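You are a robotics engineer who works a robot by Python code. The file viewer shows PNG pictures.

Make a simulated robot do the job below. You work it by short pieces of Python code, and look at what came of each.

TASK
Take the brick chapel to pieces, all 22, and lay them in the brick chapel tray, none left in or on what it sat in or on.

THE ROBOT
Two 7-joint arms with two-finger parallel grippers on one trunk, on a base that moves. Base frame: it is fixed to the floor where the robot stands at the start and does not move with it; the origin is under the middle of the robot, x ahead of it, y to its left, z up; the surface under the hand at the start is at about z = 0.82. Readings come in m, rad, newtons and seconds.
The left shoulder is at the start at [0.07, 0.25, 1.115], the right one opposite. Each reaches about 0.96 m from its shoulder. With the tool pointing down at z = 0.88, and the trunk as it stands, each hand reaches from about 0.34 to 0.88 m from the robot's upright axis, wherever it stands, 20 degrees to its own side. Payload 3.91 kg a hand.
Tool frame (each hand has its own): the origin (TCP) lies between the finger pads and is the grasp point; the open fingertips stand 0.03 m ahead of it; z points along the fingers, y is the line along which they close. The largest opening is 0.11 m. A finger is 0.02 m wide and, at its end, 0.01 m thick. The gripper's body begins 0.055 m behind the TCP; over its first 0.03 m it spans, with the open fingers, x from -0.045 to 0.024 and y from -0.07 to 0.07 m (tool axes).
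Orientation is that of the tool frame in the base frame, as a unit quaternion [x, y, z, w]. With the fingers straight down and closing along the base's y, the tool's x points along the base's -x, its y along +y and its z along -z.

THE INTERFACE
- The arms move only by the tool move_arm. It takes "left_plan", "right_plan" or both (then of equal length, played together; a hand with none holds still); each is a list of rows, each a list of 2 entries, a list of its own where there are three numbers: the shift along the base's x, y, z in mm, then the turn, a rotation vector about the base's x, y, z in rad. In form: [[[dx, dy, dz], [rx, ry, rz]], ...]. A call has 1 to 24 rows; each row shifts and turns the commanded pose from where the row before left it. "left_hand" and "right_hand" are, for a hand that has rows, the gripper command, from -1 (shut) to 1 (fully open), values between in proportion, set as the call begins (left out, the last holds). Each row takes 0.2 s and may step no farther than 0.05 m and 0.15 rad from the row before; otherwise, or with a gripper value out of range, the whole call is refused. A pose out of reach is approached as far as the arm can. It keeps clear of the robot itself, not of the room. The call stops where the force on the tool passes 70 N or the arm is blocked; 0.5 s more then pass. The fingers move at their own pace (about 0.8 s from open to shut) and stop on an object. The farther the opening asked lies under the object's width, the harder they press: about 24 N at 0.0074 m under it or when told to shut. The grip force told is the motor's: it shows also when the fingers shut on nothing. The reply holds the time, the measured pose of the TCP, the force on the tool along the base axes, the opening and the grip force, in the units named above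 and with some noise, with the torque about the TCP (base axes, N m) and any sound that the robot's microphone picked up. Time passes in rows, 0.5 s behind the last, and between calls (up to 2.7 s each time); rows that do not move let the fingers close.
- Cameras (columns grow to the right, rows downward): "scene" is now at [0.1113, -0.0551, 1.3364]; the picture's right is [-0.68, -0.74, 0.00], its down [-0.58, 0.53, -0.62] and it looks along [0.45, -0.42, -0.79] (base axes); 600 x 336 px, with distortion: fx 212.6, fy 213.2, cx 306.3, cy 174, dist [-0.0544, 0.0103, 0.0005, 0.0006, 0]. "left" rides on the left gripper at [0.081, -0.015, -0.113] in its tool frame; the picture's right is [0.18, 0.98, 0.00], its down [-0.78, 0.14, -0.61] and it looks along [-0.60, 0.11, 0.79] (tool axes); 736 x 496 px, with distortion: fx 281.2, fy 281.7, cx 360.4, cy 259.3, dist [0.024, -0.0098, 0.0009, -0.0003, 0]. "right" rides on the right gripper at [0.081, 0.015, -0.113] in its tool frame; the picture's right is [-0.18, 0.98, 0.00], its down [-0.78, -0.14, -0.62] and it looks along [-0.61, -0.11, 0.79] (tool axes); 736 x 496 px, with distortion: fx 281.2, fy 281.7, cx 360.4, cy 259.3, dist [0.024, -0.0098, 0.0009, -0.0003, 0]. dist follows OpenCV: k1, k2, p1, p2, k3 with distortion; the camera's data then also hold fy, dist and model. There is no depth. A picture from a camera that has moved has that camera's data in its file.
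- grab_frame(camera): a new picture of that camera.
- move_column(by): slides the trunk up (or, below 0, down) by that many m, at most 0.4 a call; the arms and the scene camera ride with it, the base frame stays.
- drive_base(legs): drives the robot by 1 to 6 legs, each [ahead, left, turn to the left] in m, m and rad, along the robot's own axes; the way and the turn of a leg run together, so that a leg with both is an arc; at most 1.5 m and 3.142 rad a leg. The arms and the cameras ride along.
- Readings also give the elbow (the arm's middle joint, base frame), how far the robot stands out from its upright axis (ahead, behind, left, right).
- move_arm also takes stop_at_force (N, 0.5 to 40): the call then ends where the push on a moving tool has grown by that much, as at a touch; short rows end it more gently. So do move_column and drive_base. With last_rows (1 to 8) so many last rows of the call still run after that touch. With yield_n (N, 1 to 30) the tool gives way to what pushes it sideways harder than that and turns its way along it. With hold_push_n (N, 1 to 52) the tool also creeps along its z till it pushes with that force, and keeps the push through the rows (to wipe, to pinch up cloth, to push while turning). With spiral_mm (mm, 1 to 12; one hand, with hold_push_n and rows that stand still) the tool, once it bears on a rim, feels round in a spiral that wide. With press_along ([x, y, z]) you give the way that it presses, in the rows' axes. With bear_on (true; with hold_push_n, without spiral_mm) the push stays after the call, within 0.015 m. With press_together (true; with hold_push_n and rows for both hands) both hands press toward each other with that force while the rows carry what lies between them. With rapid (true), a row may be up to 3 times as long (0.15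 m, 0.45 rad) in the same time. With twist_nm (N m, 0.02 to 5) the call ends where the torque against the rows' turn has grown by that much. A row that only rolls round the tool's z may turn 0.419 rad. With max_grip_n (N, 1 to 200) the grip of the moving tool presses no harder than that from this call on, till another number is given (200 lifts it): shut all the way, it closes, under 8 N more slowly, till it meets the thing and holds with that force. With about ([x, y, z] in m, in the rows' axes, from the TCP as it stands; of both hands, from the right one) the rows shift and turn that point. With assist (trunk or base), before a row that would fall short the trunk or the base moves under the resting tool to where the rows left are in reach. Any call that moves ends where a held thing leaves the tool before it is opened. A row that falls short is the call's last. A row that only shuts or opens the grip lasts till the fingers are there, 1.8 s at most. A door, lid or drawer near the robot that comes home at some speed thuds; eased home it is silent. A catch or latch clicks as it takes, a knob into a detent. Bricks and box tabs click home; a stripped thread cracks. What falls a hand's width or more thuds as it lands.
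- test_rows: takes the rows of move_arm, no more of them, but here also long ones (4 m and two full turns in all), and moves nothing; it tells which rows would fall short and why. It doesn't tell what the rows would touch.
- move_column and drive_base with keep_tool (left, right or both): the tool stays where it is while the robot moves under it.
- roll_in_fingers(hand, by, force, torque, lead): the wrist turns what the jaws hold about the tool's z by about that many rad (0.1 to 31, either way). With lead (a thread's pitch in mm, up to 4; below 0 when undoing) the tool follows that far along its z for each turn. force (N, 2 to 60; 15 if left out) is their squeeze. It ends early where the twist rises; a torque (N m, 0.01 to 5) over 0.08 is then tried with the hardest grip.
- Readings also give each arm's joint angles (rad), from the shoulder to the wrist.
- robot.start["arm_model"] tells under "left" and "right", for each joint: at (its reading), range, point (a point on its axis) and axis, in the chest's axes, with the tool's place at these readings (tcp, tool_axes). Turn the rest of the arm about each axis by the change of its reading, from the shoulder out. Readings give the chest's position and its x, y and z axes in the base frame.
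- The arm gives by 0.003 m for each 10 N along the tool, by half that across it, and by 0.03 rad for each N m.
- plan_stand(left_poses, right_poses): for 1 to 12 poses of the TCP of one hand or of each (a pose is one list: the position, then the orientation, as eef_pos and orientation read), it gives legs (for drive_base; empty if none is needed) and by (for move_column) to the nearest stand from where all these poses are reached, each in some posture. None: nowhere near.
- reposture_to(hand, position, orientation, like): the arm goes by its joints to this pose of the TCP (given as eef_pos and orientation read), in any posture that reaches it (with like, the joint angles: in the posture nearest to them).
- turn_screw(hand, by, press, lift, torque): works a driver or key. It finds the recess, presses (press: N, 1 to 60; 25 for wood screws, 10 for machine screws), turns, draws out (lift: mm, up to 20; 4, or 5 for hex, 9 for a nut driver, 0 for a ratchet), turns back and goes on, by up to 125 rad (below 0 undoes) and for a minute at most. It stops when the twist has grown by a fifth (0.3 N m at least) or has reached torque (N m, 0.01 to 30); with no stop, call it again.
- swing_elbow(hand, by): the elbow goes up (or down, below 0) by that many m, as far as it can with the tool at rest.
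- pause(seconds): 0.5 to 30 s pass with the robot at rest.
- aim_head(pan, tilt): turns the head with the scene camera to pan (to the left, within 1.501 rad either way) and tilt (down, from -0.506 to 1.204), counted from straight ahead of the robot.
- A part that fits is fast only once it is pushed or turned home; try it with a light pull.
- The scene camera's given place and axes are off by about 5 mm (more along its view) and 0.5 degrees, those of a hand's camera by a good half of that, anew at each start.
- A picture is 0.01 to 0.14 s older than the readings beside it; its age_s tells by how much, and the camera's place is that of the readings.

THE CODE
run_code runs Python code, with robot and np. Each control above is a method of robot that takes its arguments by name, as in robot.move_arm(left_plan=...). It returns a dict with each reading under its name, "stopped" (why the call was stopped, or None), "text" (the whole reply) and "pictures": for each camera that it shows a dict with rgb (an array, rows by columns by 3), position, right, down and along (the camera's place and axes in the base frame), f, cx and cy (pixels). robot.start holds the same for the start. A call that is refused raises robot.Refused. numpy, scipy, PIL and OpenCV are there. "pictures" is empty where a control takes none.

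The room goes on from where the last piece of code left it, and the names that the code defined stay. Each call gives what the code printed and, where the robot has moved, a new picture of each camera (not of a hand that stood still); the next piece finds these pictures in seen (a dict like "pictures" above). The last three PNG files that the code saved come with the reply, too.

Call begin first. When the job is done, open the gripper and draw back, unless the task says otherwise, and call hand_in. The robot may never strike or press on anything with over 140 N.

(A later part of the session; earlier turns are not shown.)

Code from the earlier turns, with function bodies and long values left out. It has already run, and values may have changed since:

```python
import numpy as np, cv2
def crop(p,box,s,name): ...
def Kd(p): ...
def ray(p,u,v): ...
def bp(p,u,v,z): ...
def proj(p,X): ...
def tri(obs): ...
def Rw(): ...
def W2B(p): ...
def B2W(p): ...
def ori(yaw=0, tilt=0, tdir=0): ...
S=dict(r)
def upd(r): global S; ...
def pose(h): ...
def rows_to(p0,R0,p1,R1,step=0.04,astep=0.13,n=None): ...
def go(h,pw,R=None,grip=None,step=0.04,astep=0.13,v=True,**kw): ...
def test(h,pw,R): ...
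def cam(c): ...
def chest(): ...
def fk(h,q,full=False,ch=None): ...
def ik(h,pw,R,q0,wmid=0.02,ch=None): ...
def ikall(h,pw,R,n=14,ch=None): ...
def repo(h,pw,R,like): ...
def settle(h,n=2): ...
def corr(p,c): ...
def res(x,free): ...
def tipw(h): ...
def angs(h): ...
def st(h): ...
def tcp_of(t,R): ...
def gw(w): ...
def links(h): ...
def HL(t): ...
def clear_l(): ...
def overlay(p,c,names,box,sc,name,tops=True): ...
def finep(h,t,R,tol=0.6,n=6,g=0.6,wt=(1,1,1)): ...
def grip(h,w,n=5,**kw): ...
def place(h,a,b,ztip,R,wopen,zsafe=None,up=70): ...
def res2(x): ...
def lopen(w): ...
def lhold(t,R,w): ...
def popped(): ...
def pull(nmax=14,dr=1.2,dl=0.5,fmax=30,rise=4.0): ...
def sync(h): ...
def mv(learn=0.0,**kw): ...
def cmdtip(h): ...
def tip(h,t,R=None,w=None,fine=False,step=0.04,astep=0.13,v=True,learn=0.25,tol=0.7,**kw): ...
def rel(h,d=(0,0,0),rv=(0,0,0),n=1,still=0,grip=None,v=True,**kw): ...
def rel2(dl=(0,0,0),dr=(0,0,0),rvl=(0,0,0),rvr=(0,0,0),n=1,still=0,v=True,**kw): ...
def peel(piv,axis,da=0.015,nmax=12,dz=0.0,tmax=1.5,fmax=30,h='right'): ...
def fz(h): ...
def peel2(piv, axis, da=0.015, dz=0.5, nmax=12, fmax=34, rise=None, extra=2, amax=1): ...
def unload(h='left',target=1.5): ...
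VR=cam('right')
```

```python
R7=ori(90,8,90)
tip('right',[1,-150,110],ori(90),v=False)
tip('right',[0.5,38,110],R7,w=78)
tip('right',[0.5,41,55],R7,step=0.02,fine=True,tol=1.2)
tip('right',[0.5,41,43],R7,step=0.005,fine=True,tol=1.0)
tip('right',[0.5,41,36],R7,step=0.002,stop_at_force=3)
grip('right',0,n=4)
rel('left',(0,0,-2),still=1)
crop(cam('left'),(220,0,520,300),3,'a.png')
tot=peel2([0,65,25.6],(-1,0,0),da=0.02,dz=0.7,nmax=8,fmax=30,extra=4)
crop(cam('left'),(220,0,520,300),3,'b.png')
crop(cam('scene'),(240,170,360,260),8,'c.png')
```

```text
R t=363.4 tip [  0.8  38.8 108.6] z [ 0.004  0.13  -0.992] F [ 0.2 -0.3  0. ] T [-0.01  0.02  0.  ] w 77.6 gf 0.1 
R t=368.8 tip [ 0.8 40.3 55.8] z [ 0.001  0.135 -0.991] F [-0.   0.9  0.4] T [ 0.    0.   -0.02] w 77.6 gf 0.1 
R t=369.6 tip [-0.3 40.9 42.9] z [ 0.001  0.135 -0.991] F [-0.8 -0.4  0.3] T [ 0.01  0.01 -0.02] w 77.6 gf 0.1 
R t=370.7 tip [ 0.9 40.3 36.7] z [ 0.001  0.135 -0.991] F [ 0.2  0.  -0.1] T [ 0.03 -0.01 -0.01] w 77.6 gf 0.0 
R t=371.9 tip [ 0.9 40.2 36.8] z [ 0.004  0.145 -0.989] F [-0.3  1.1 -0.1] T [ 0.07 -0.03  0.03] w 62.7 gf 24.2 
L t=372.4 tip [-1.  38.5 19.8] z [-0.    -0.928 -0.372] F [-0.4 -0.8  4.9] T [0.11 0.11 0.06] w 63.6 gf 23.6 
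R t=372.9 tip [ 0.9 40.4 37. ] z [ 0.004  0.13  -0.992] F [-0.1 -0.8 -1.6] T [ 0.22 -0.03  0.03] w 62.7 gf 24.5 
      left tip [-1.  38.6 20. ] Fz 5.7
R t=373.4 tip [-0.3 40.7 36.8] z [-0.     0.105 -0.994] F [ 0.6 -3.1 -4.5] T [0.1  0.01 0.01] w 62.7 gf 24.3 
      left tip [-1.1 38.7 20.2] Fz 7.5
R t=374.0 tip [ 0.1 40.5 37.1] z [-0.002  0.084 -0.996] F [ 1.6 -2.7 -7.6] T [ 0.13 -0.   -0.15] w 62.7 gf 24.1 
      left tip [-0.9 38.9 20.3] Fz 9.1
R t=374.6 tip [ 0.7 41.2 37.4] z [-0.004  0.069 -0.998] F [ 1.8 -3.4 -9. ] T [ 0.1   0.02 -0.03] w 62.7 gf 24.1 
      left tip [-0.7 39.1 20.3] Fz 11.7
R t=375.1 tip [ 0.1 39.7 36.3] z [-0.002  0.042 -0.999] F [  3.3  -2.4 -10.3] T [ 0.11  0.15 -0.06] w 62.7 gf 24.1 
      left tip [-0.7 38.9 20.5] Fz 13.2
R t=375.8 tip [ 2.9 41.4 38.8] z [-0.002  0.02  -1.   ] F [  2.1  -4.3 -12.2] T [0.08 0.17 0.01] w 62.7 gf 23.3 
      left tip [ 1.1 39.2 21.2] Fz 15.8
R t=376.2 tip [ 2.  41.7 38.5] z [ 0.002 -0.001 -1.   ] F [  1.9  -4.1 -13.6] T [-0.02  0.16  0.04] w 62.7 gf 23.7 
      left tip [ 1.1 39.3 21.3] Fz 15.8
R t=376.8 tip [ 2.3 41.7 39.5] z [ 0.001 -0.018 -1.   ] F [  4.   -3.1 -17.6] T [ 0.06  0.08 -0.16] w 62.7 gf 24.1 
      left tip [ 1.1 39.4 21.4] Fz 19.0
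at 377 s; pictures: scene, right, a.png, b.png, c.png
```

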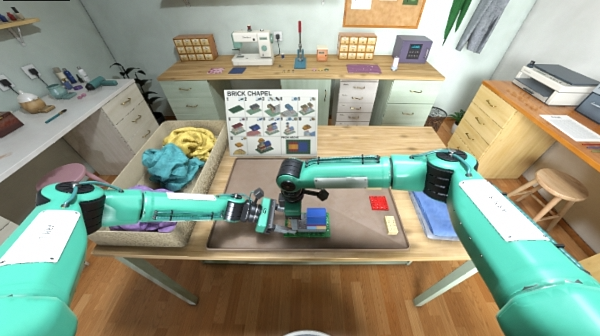

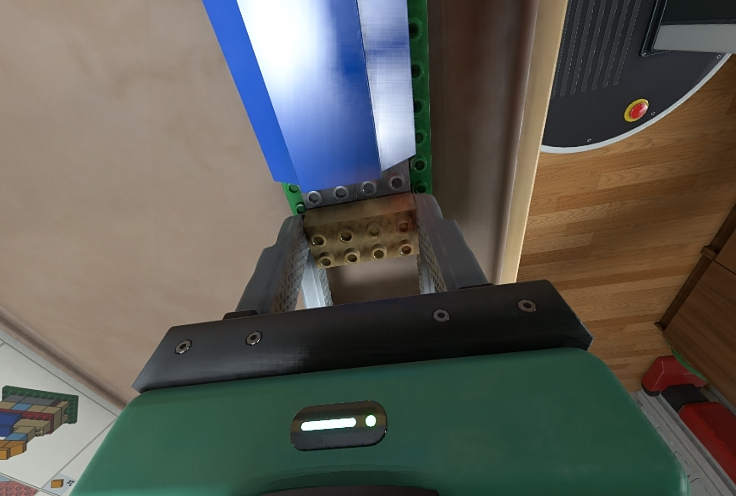

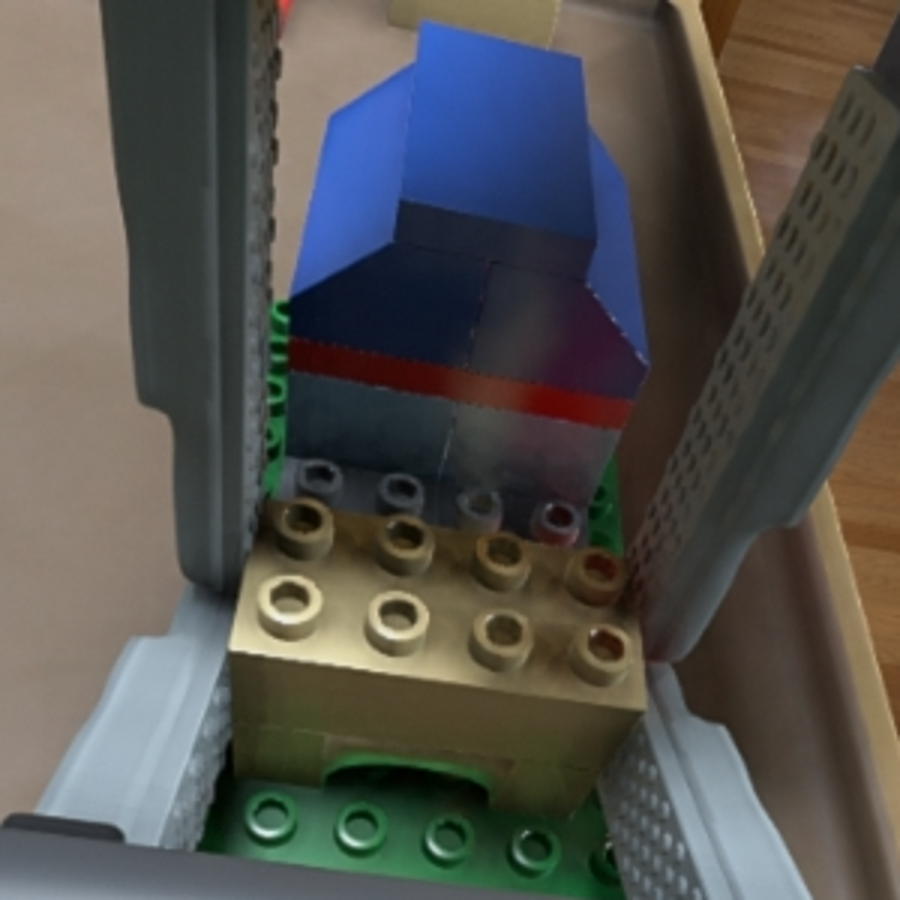

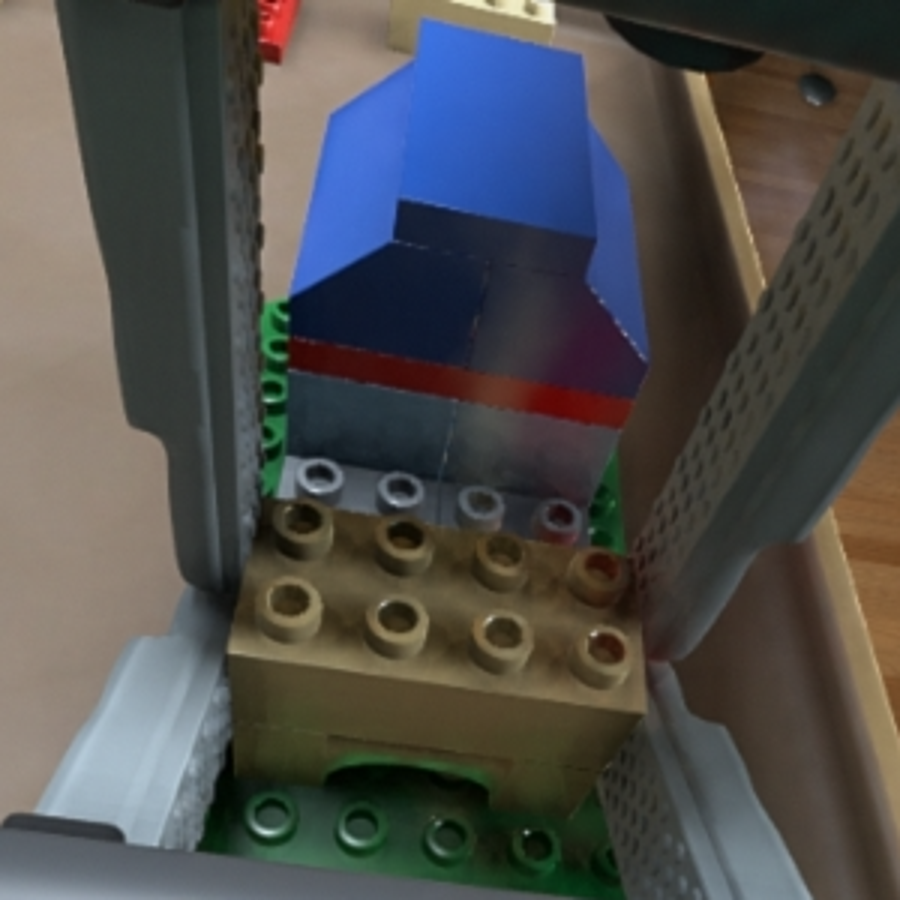

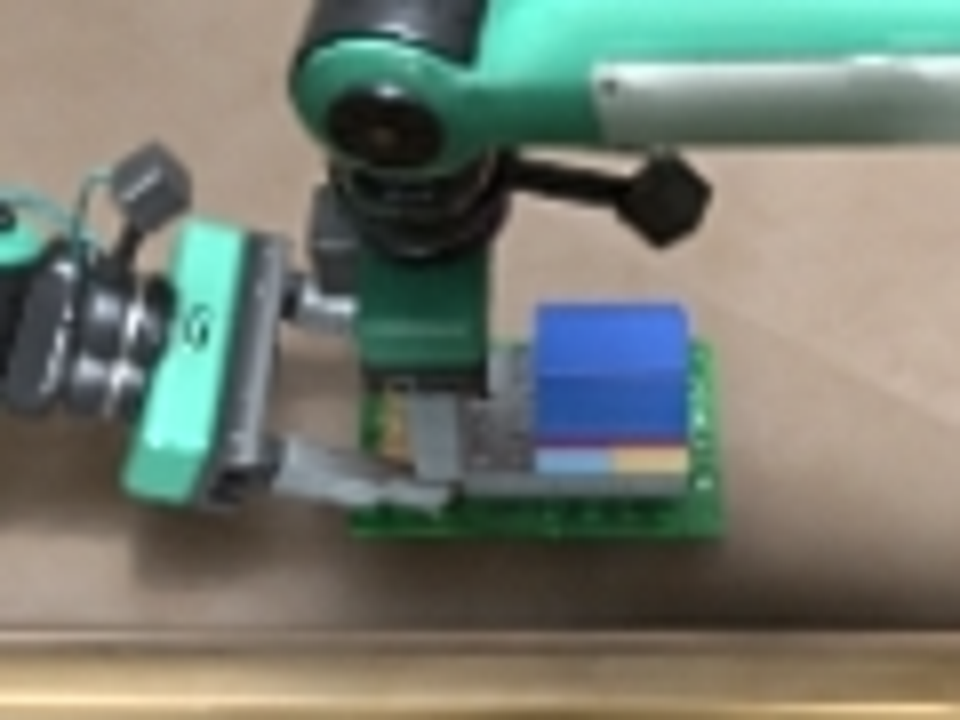

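```python
tot=peel2([1,65,26.5],(-1,0,0),da=0.008,dz=1.1,nmax=6,fmax=32,extra=4,rise=4)
crop(cam('left'),(220,0,520,300),3,'b.png')
```

```text
R t=377.2 tip [ 2.2 41.7 39.8] z [-0.002 -0.032 -1.   ] F [  2.9  -3.2 -19.5] T [ 0.01  0.02 -0.08] w 62.7 gf 23.9 ['heard: pop']
      left tip [ 1.  39.2 21.4] Fz 20.9
R t=377.7 tip [ 2.2 41.6 40. ] z [ 0.001 -0.037 -0.999] F [  4.8  -2.4 -21.4] T [-0.01  0.14 -0.25] w 62.7 gf 24.2 ['heard: pop']
      left tip [ 1.1 39.1 21.5] Fz 25.4
R t=378.2 tip [ 1.4 41.5 39.7] z [-0.001 -0.043 -0.999] F [  3.2  -2.3 -24. ] T [-0.16 -0.01 -0.2 ] w 62.7 gf 23.8 
      left tip [ 1.1 39.2 21.3] Fz 26.5
R t=378.8 tip [ 1.4 41.4 40.2] z [-0.001 -0.058 -0.998] F [  4.4  -2.6 -26.1] T [-0.1  -0.03 -0.19] w 62.7 gf 24.2 
      left tip [ 1.2 38.9 21.4] Fz 26.2
R t=379.2 tip [ 1.7 40.3 40.9] z [-0.002 -0.07  -0.998] F [  5.2  -2.6 -27.8] T [-0.14 -0.08 -0.2 ] w 62.7 gf 24.2 
      left tip [ 1.2 38.7 21.2] Fz 29.2
R t=380.1 tip [ 1.2 42.7 44.8] z [ 0.008 -0.08  -0.997] F [  4.6   0.3 -23.5] T [-0.19 -0.08 -0.12] w 62.7 gf 24.2 ['heard: pop']
      left tip [ 2.1 38.2 18.8] Fz 30.1
at 380 s; pictures: scene, right, b.png
```

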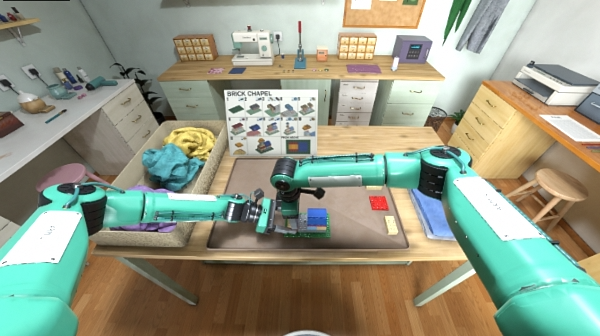

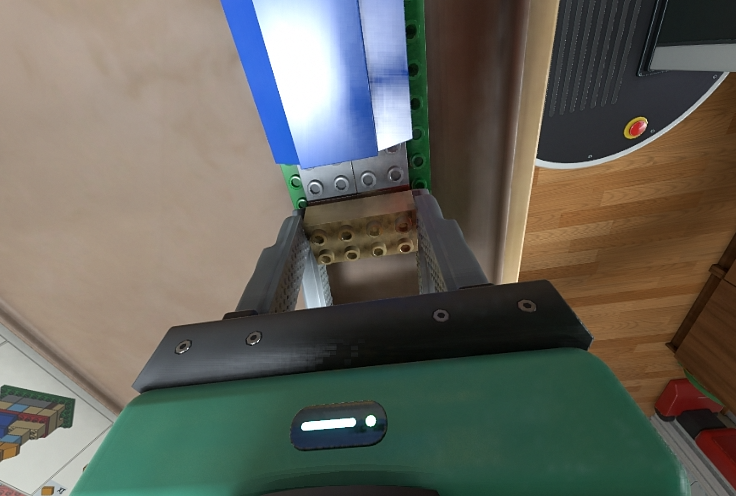

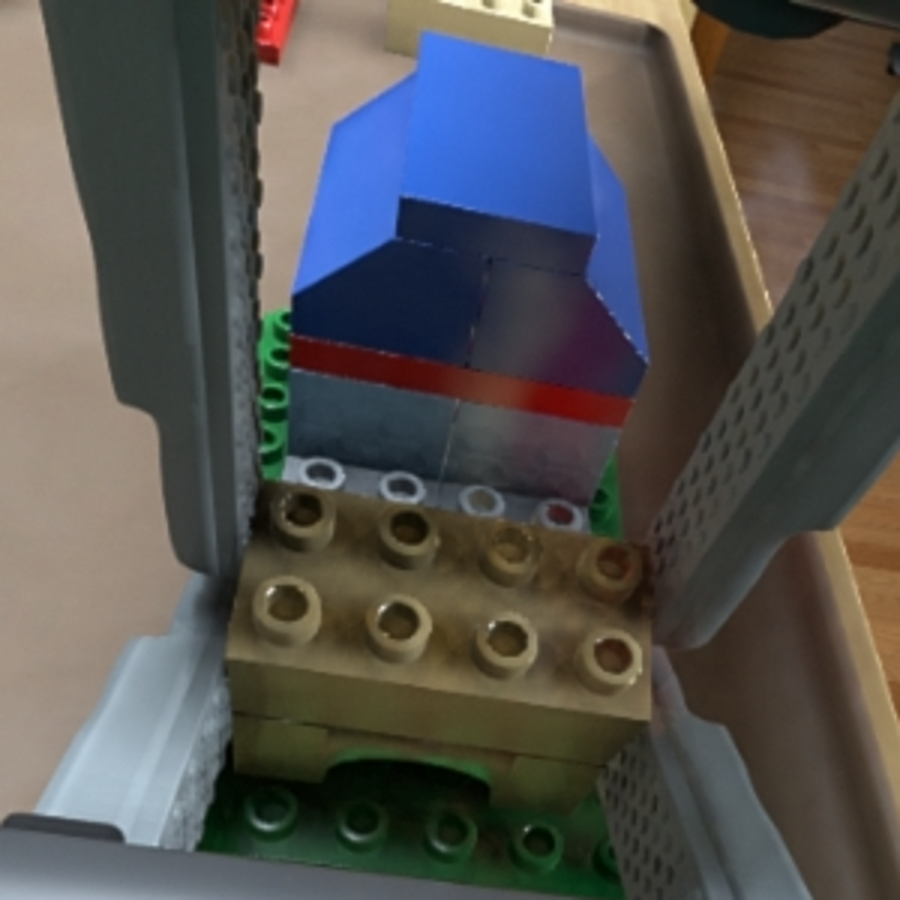

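```python
tot=peel2([1,65,27],(-1,0,0),da=0.008,dz=0.9,nmax=6,fmax=32,extra=3,rise=8)
crop(cam('left'),(220,0,520,300),3,'b.png')
crop(cam('right'),(260,120,480,320),5,'a.png')
```

```text
R t=381.1 tip [ 0.6 43.3 46.6] z [ 0.004 -0.082 -0.997] F [  3.6   1.  -20.4] T [-0.11 -0.11  0.  ] w 62.5 gf 24.1 ['heard: pop']
      left tip [ 2.1 38.2 18.6] Fz 29.8
R t=381.5 tip [ 0.6 43.5 47.1] z [ 0.007 -0.087 -0.996] F [  3.5   1.1 -22.7] T [-0.05 -0.14  0.01] w 62.5 gf 24.0 
      left tip [ 2.2 38.2 18.5] Fz 27.0
R t=382.2 tip [ 1.  43.5 47.3] z [ 0.004 -0.095 -0.995] F [  4.1   3.3 -22.5] T [-0.06 -0.24  0.03] w 62.6 gf 24.0 
      left tip [ 2.  37.7 18.5] Fz 26.8
R t=382.7 tip [ 2.  45.6 48.5] z [ 0.007 -0.1   -0.995] F [  3.4   3.2 -22.3] T [-0.06 -0.19  0.03] w 62.7 gf 24.2 
      left tip [ 2.  37.7 18.4] Fz 26.8
R t=383.2 tip [ 0.3 46.7 48. ] z [ 0.008 -0.111 -0.994] F [  4.3   1.7 -23.9] T [ 0.01 -0.13 -0.01] w 62.7 gf 23.9 ['heard: click']
      left tip [-0.2 37.4 19.9] Fz 26.3
R t=383.8 tip [-0.1 44.4 51.2] z [ 0.004 -0.113 -0.994] F [  5.3   3.  -23.2] T [ 0.01 -0.22  0.01] w 62.7 gf 23.5 
      left tip [-0.2 37.3 19.9] Fz 26.9
at 384 s; pictures: scene, right, b.png, a.png
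```

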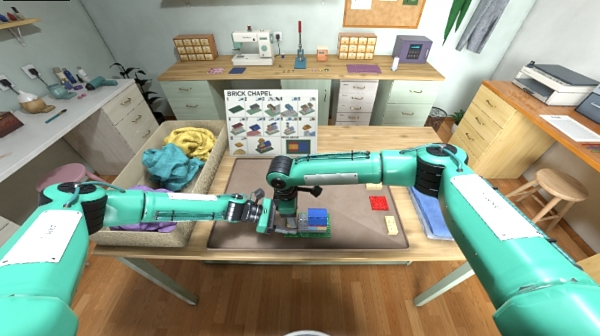

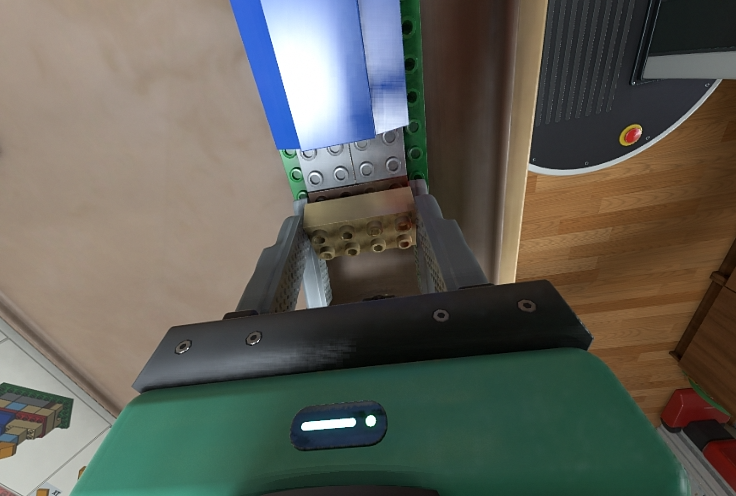

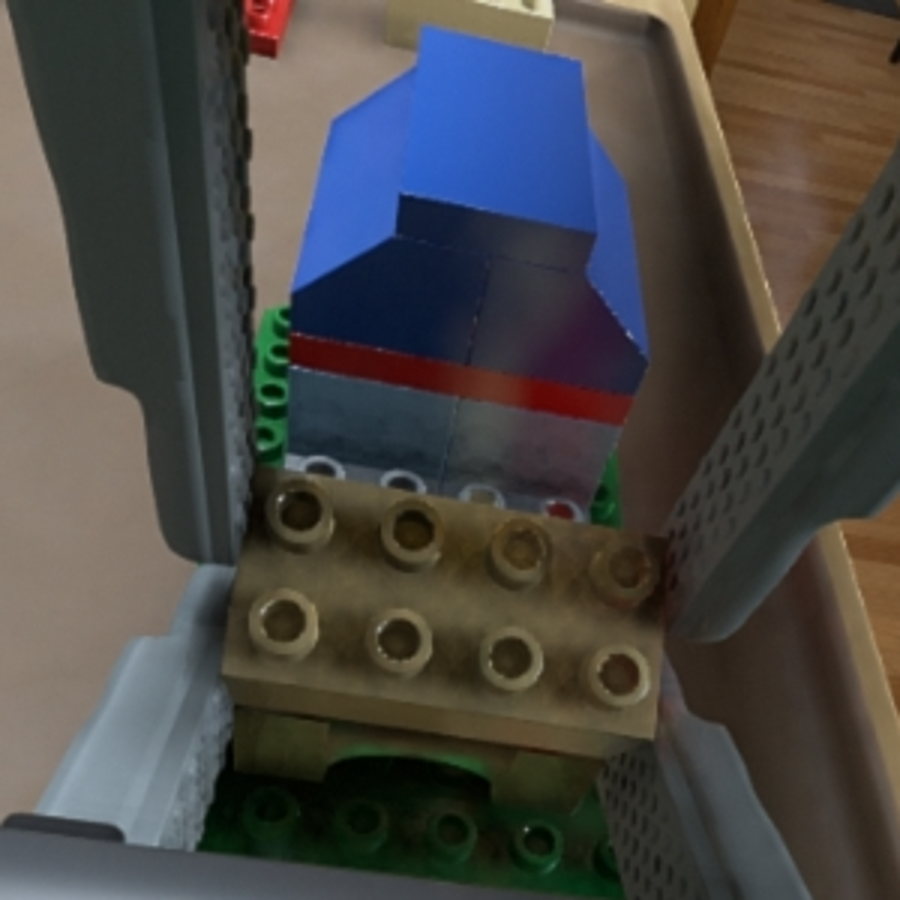

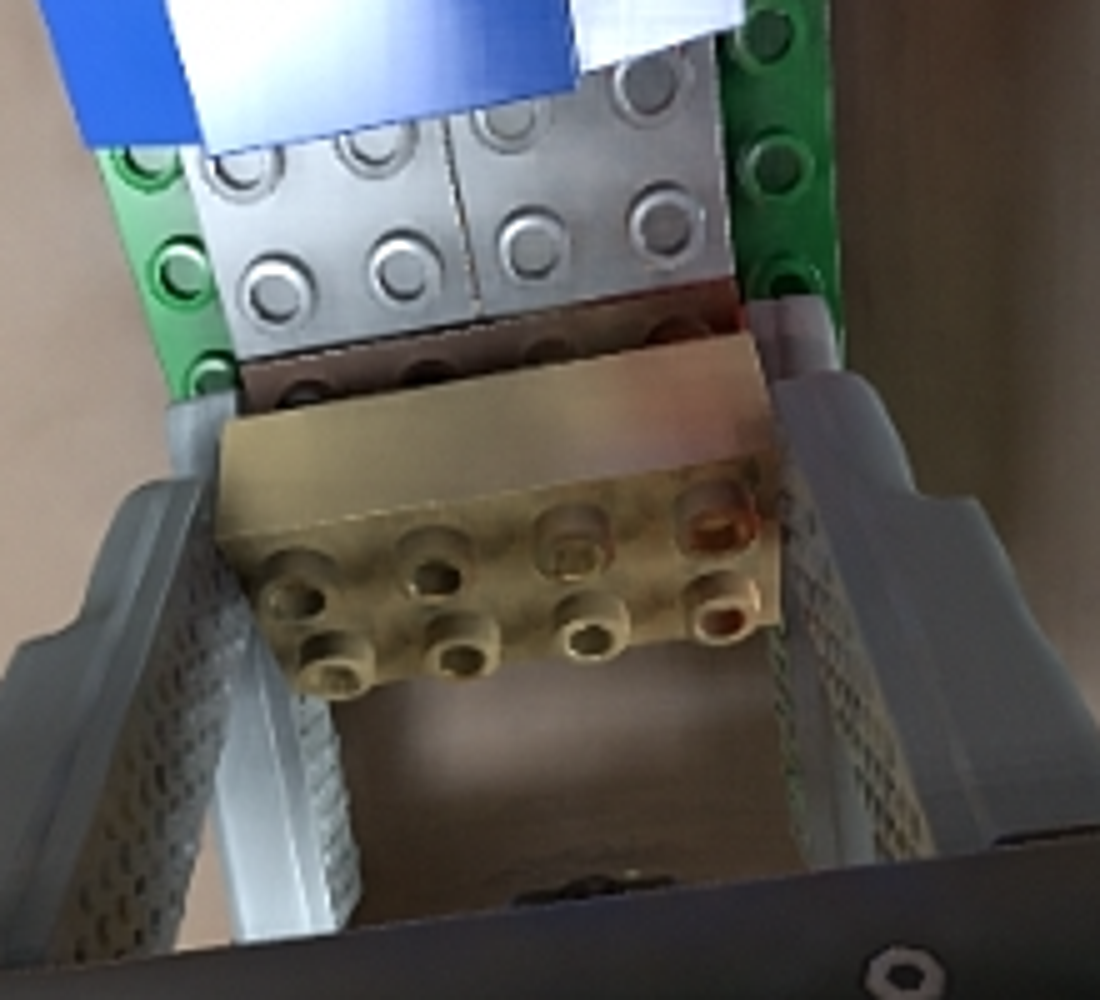

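```python
def unload2():
    for i in range(6):
        if abs(fz('left'))<3 and abs(fz('right'))<3: break
        f=Rw().inv().apply(S['right_contact_force'])
        rel2((0,0,float(np.clip(0.2*(fz('left')-1),-3,3))),np.clip(0.2*f,-3,3),still=2,v=False)
    st('right');st('left')
unload2()
grip('left',72,n=3); st('right')
A0=cam('left')
for i in range(4): rel('right',(0,0,2),still=1)
A1=cam('left')
crop(A0,(220,0,520,300),3,'a.png');crop(A1,(220,0,520,300),3,'b.png')
```

```text
R t=387.4 tip [ 1.3 46.6 51.2] z [ 0.    -0.115 -0.993] F [0.6 0.4 0.5] T [0.05 0.14 0.05] w 62.7 gf 23.8 
L t=387.4 tip [ 1.7 37.7 19. ] z [-0.    -0.931 -0.364] F [ 2.5 -1.5  2.9] T [-0.25  0.02 -0.05] w 63.5 gf 23.7 
L t=388.4 tip [ 1.1 38.5 19.5] z [-0.003 -0.93  -0.368] F [0.7 0.7 6.2] T [-0.13  0.05  0.02] w 72.4 gf 0.0 
R t=388.4 tip [ 1.3 46.5 51.4] z [ 0.002 -0.116 -0.993] F [ 0.2 -0.5  0.9] T [-0.02  0.02 -0.01] w 62.7 gf 23.7 
R t=388.9 tip [ 2.3 46.2 51.7] z [ 0.002 -0.116 -0.993] F [ 0.2 -0.3 -0.2] T [-0.01  0.01  0.03] w 62.7 gf 23.8 
R t=389.4 tip [ 2.  47.5 54.8] z [ 0.002 -0.116 -0.993] F [-0.4  1.3  1.3] T [-0.    0.01  0.01] w 62.7 gf 23.6 
R t=389.9 tip [ 3.7 46.7 56.5] z [ 0.002 -0.116 -0.993] F [-0.9  0.7  0.1] T [-0.01 -0.    0.  ] w 62.7 gf 23.4 
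R t=390.4 tip [ 0.2 47.2 59.2] z [ 0.002 -0.116 -0.993] F [-0.3  0.  -0.3] T [-0.   -0.04  0.  ] w 62.7 gf 23.9
at 390 s; pictures: scene, right, left, a.png, b.png
```

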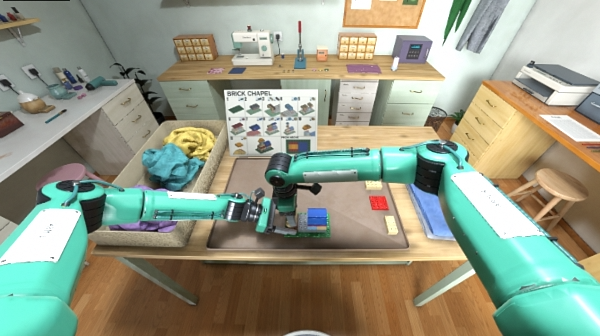

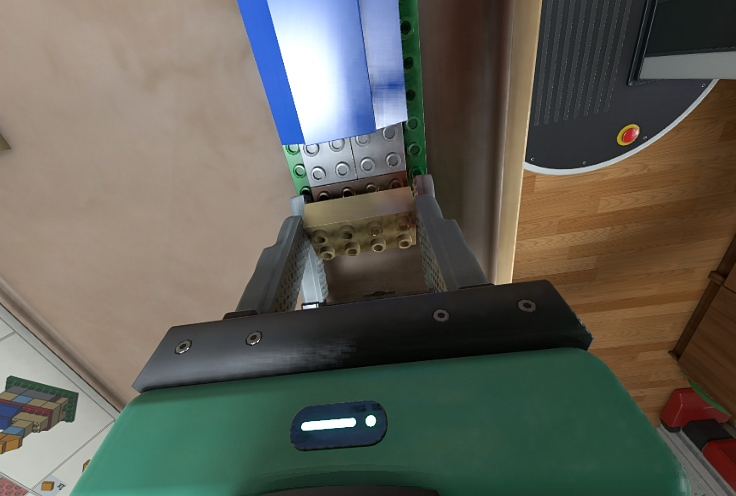

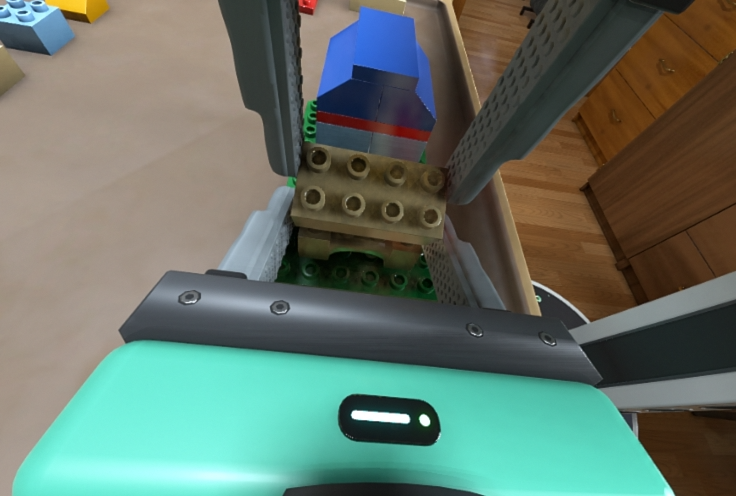

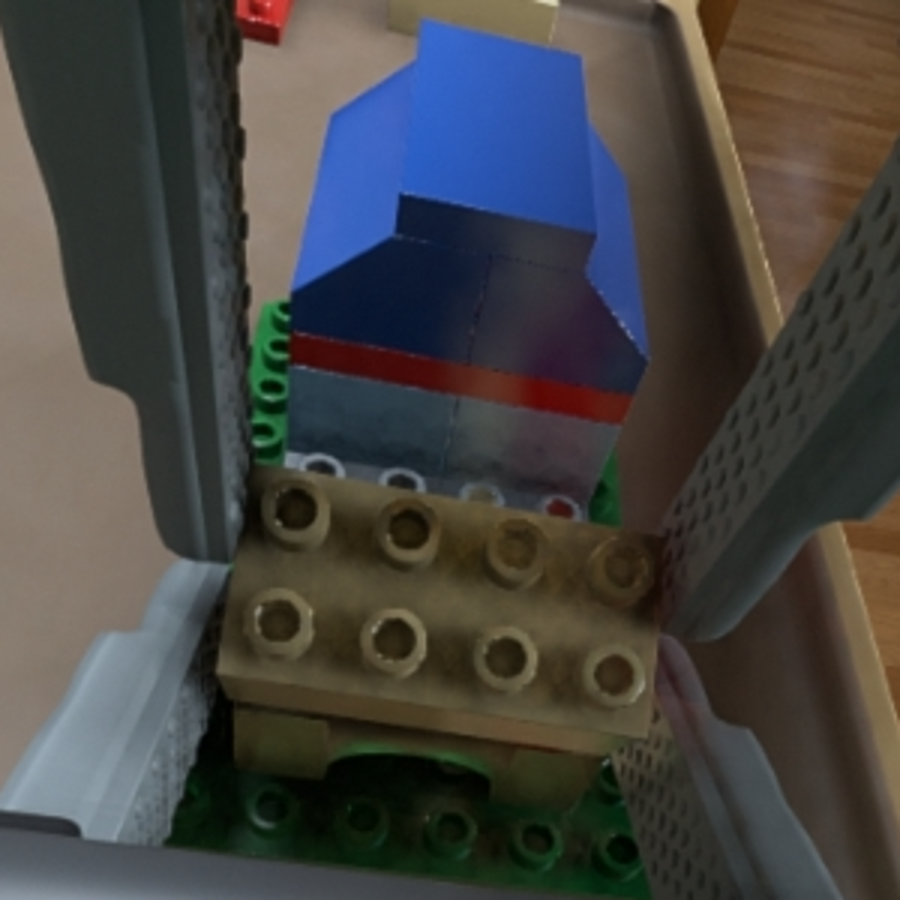

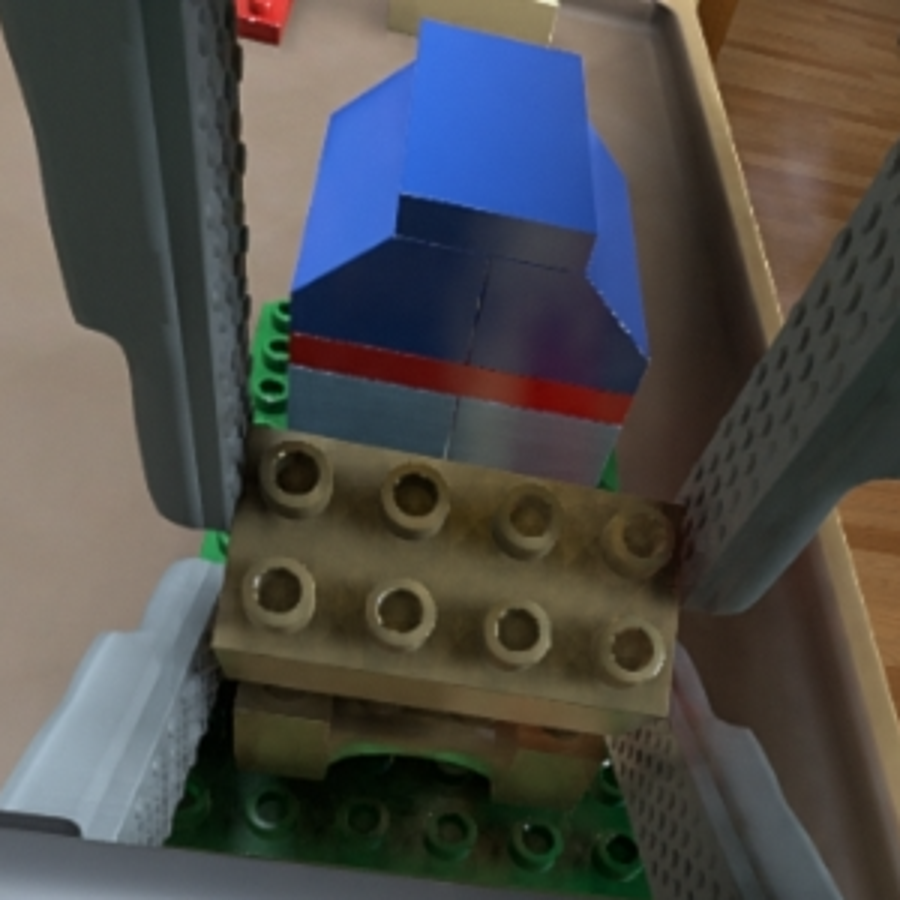

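```python
tip('right',[1,42,110],ori(90),step=0.012,astep=0.04)
place('right',0,-247,11.5,ori(90,15,90),78,zsafe=115)
crop(cam('left'),(220,0,520,300),3,'a.png')
```

```text
R t=391.9 tip [  2.8  42.5 110.8] z [ 0.001  0.004 -1.   ] F [-0.2  0.3 -0.2] T [ 0.02 -0.04  0.01] w 62.7 gf 24.9 
R t=397.0 tip [   0.  -247.    19.2] z [ 0.002  0.26  -0.966] F [-0.2  0.1 -0.4] T [-0.02 -0.    0.  ] w 62.7 gf 24.0 
R t=398.1 tip [  -0.2 -246.9   17. ] z [ 0.002  0.26  -0.966] F [-0.1 -0.4 -0.8] T [-0.02  0.04  0.  ] w 62.7 gf 24.0 ["stopped in row 3 (right hand): the force on the tool changed by as much as was asked; the commanded pose now lies on the row's line, as far along as the tool got"]
R t=399.0 tip [  -0.2 -247.3   17.1] z [ 0.002  0.26  -0.966] F [0.3 1.  0.3] T [-0.01 -0.01  0.01] w 77.6 gf 0.1 
R t=400.8 tip [   0.3 -247.1   70.3] z [ 0.002  0.26  -0.966] F [-0.1  0.3  0.7] T [-0.01 -0.02 -0.01] w 77.6 gf 0.1
at 401 s; pictures: scene, right, a.png
```

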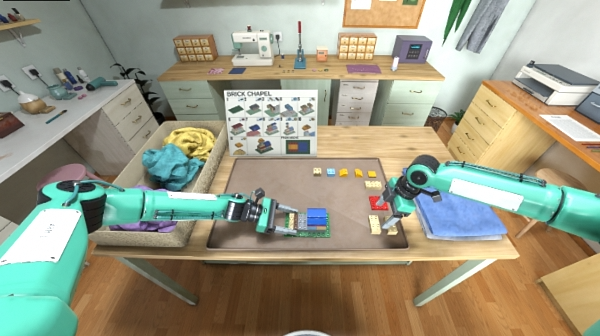

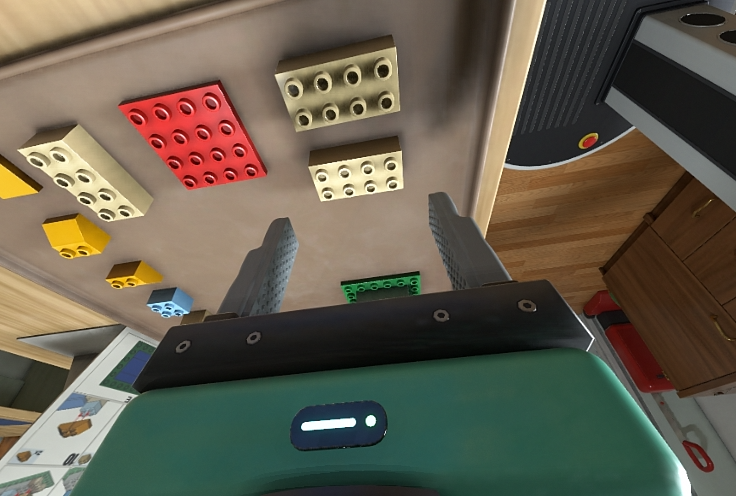

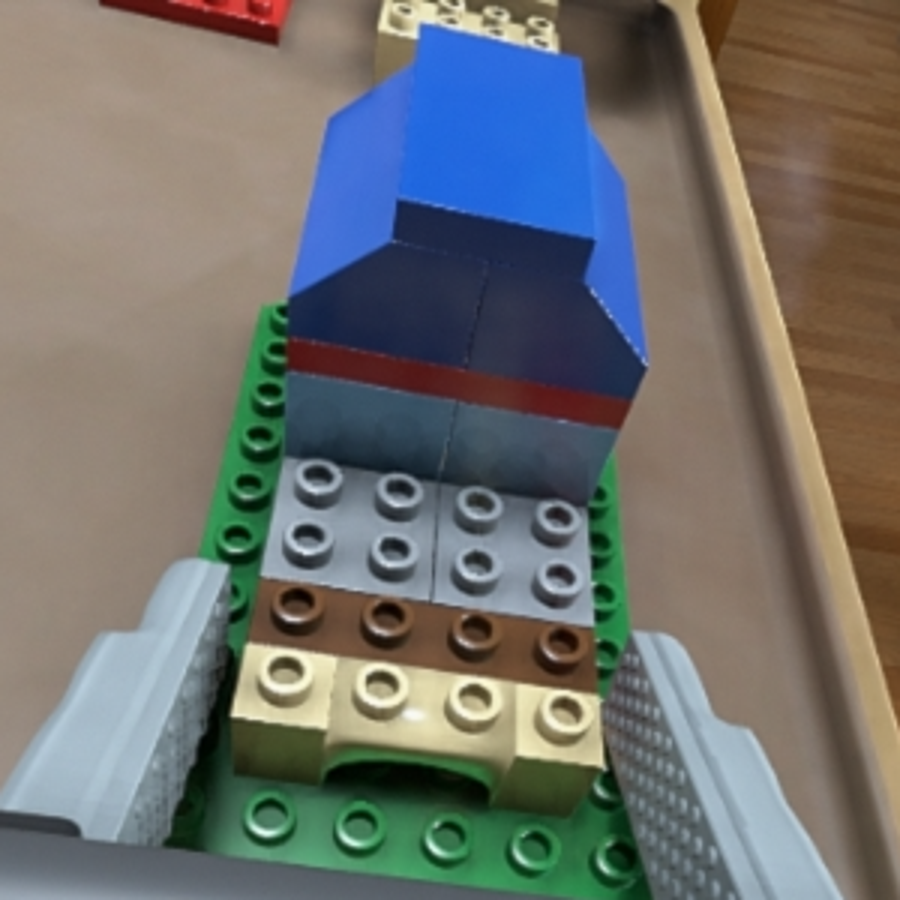

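```python
sync('left')
tip('left',[1,45,30],HL(68),step=0.005,v=False)
tip('left',[1,80,32],HL(68),step=0.02)
grip('left',6,n=4)
tip('left',[1,72.5,28],HL(68),step=0.01,fine=True,tol=1.0)
tip('right',[1,-150,115],ori(90),v=False)
tip('right',[1,60,115],ori(90),w=76)
tip('right',[1,61,50],ori(90),step=0.02,fine=True,tol=1.2)
VR=cam('right'); overlay(VR,'right',['plate','arch','brown','gA'],(220,40,520,320),4,'a.png')
```

```text
L t=402.4 tip [ 1.5 79.3 32. ] z [-0.003 -0.928 -0.372] F [ 0.7  0.3 -0.7] T [ 0.02 -0.01 -0.02] w 72.4 gf 0.1 
L t=403.8 tip [ 1.7 79.  32.3] z [-0.001 -0.929 -0.371] F [ 0.3 -0.3  0.2] T [-0.02  0.04 -0.03] w 5.2 gf 0.0 
L t=408.8 tip [ 1.8 71.8 27.6] z [ 0.003 -0.927 -0.375] F [0.  0.3 0.5] T [0.03 0.01 0.  ] w 5.2 gf 0.1 
R t=411.7 tip [  1.3  60.2 114.9] z [-0.002 -0.003 -1.   ] F [ 0.6 -0.1  0.1] T [ 0.01 -0.01  0.  ] w 76.5 gf 0.0 
R t=414.2 tip [ 1.4 61.3 50.2] z [-0.002 -0.003 -1.   ] F [-1.3  0.6  0.4] T [ 0.   -0.01  0.01] w 76.5 gf 0.0
at 414 s; pictures: scene, right, left, a.png
```

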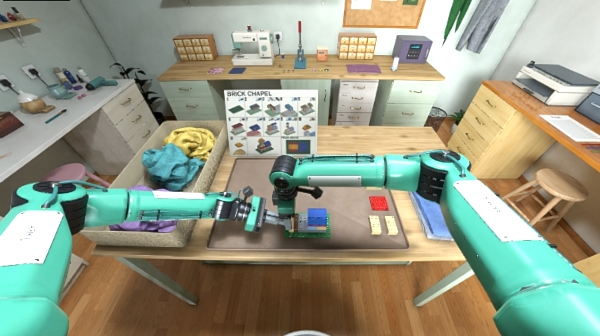

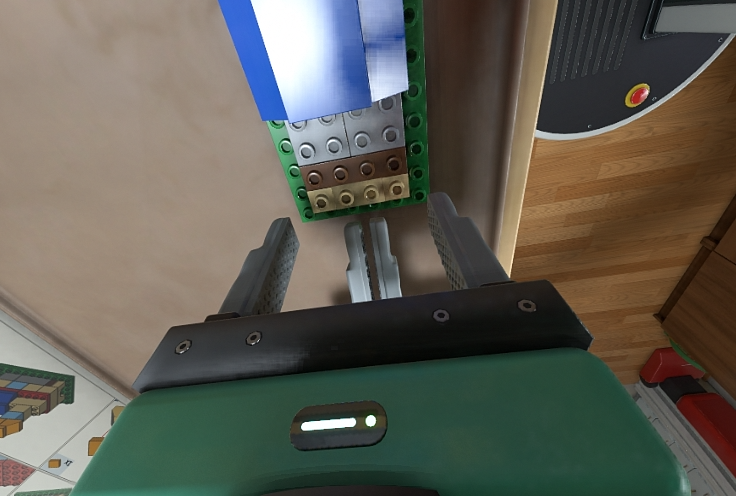

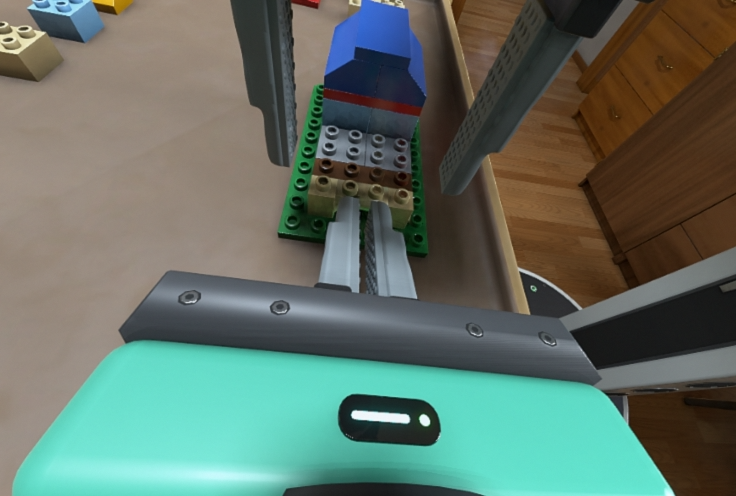

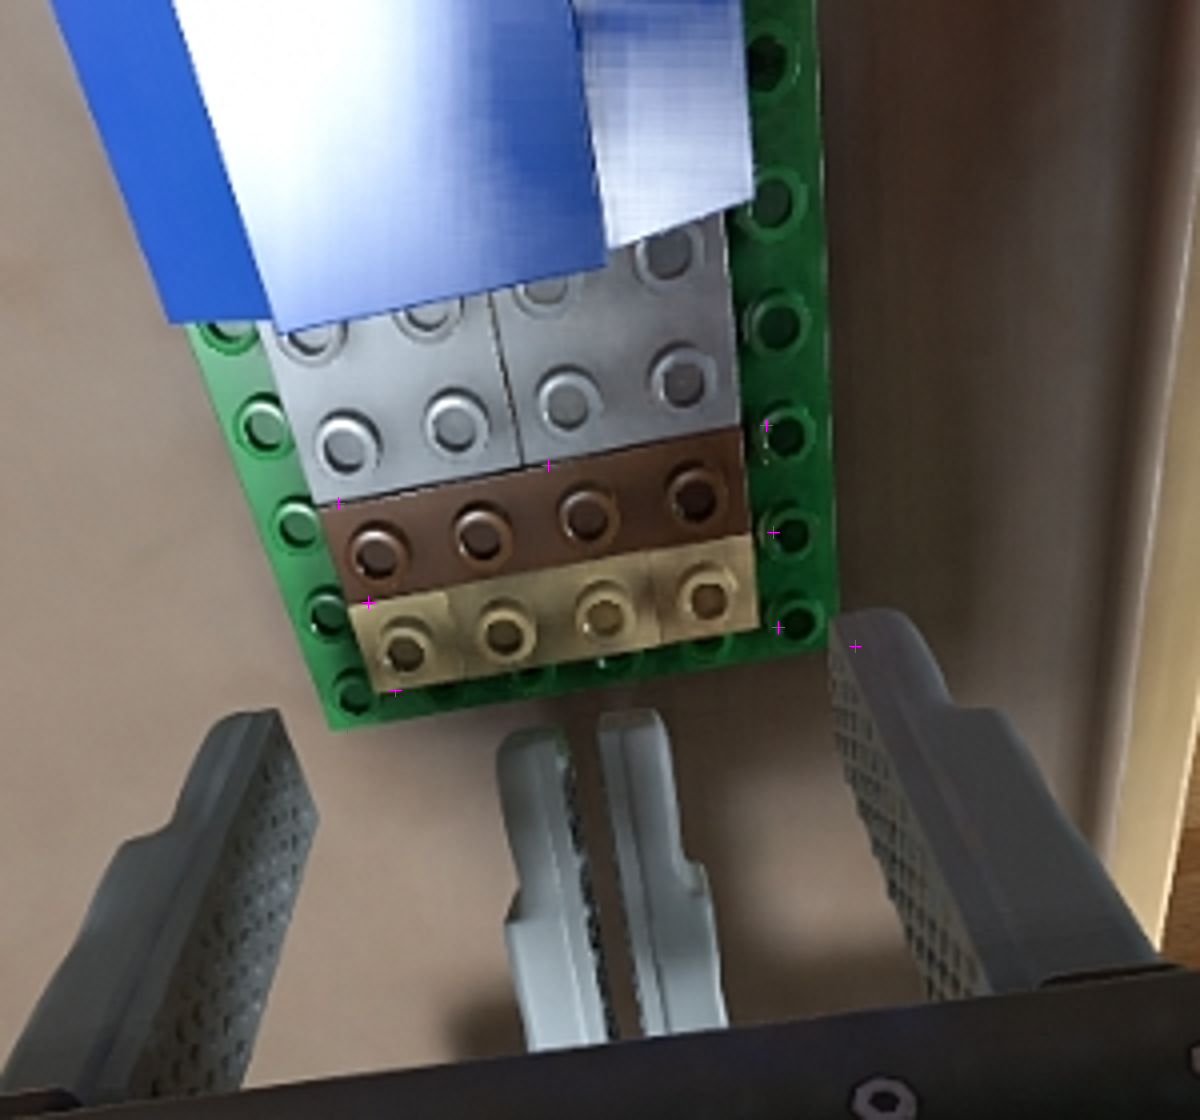

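```python
def lpress(t,R,F=8):
    tip('left',t,R,step=0.0015,stop_at_force=3)
    for i in range(5):
        if fz('left')>F-1.5: break
        rel('left',(0,0,-float(np.clip(0.25*(F-fz('left')),0.5,2))),still=1,v=False)
    st('left')
lpress([2,71,16],HL(68),8)
tip('right',[2,61,25],ori(90),step=0.01)
tip('right',[2,61,14],ori(90),step=0.005,fine=True,tol=1.0)
grip('right',0,n=4)
tot=peel2([2,56,6.4],(0,1,0),da=0.0,dz=1.3,nmax=8,fmax=15,extra=6,rise=5)
crop(cam('left'),(220,0,520,300),3,'a.png')
```

```text
L t=416.5 tip [ 2.  73.1 17.6] z [ 0.005 -0.928 -0.374] F [0.2 0.8 0.1] T [0. 0. 0.] w 5.2 gf 0.0 ["stopped in row 8 (left hand): the force on the tool changed by as much as was asked; the commanded pose now lies on the row's line, as far along as the tool got"]
L t=418.0 tip [ 2.  73.2 17.3] z [ 0.003 -0.931 -0.365] F [-1.5  1.   7.2] T [-0.18  0.02 -0.06] w 5.1 gf 0.2 
R t=419.0 tip [ 2.4 60.  23.7] z [-0.002 -0.003 -1.   ] F [0.2 0.  0.3] T [-0.01 -0.   -0.02] w 76.5 gf 0.0 
R t=420.0 tip [ 1.6 60.9 13.3] z [-0.002 -0.003 -1.   ] F [ 0.1 -0.1  0.1] T [-0.01  0.01 -0.01] w 76.5 gf 0.1 
R t=421.2 tip [ 1.5 60.8 13.4] z [-0.     0.003 -1.   ] F [-1.2 -0.4  1.1] T [-0.01  0.17 -0.01] w 62.6 gf 24.2 
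R t=421.7 tip [ 2.1 60.6 14. ] z [ 0.003  0.003 -1.   ] F [-1.7 -0.8 -1.4] T [-0.02  0.04 -0.02] w 62.6 gf 24.1 
      left tip [ 2.  73.1 15.9] Fz 5.0
R t=422.2 tip [ 2.2 60.3 14.5] z [ 0.  0. -1.] F [ 0.5  0.4 -4.7] T [ 0.04  0.02 -0.04] w 62.6 gf 24.2 
      left tip [ 2.3 72.9 15.8] Fz 5.9
R t=423.0 tip [ 2.9 62.1 18.5] z [ 0.001  0.002 -1.   ] F [0.3 0.1 0.2] T [-0.01 -0.    0.02] w 62.6 gf 23.8 
      left tip [ 2.1 73.  15.8] Fz 9.2
at 423 s; pictures: scene, right, left, a.png
```

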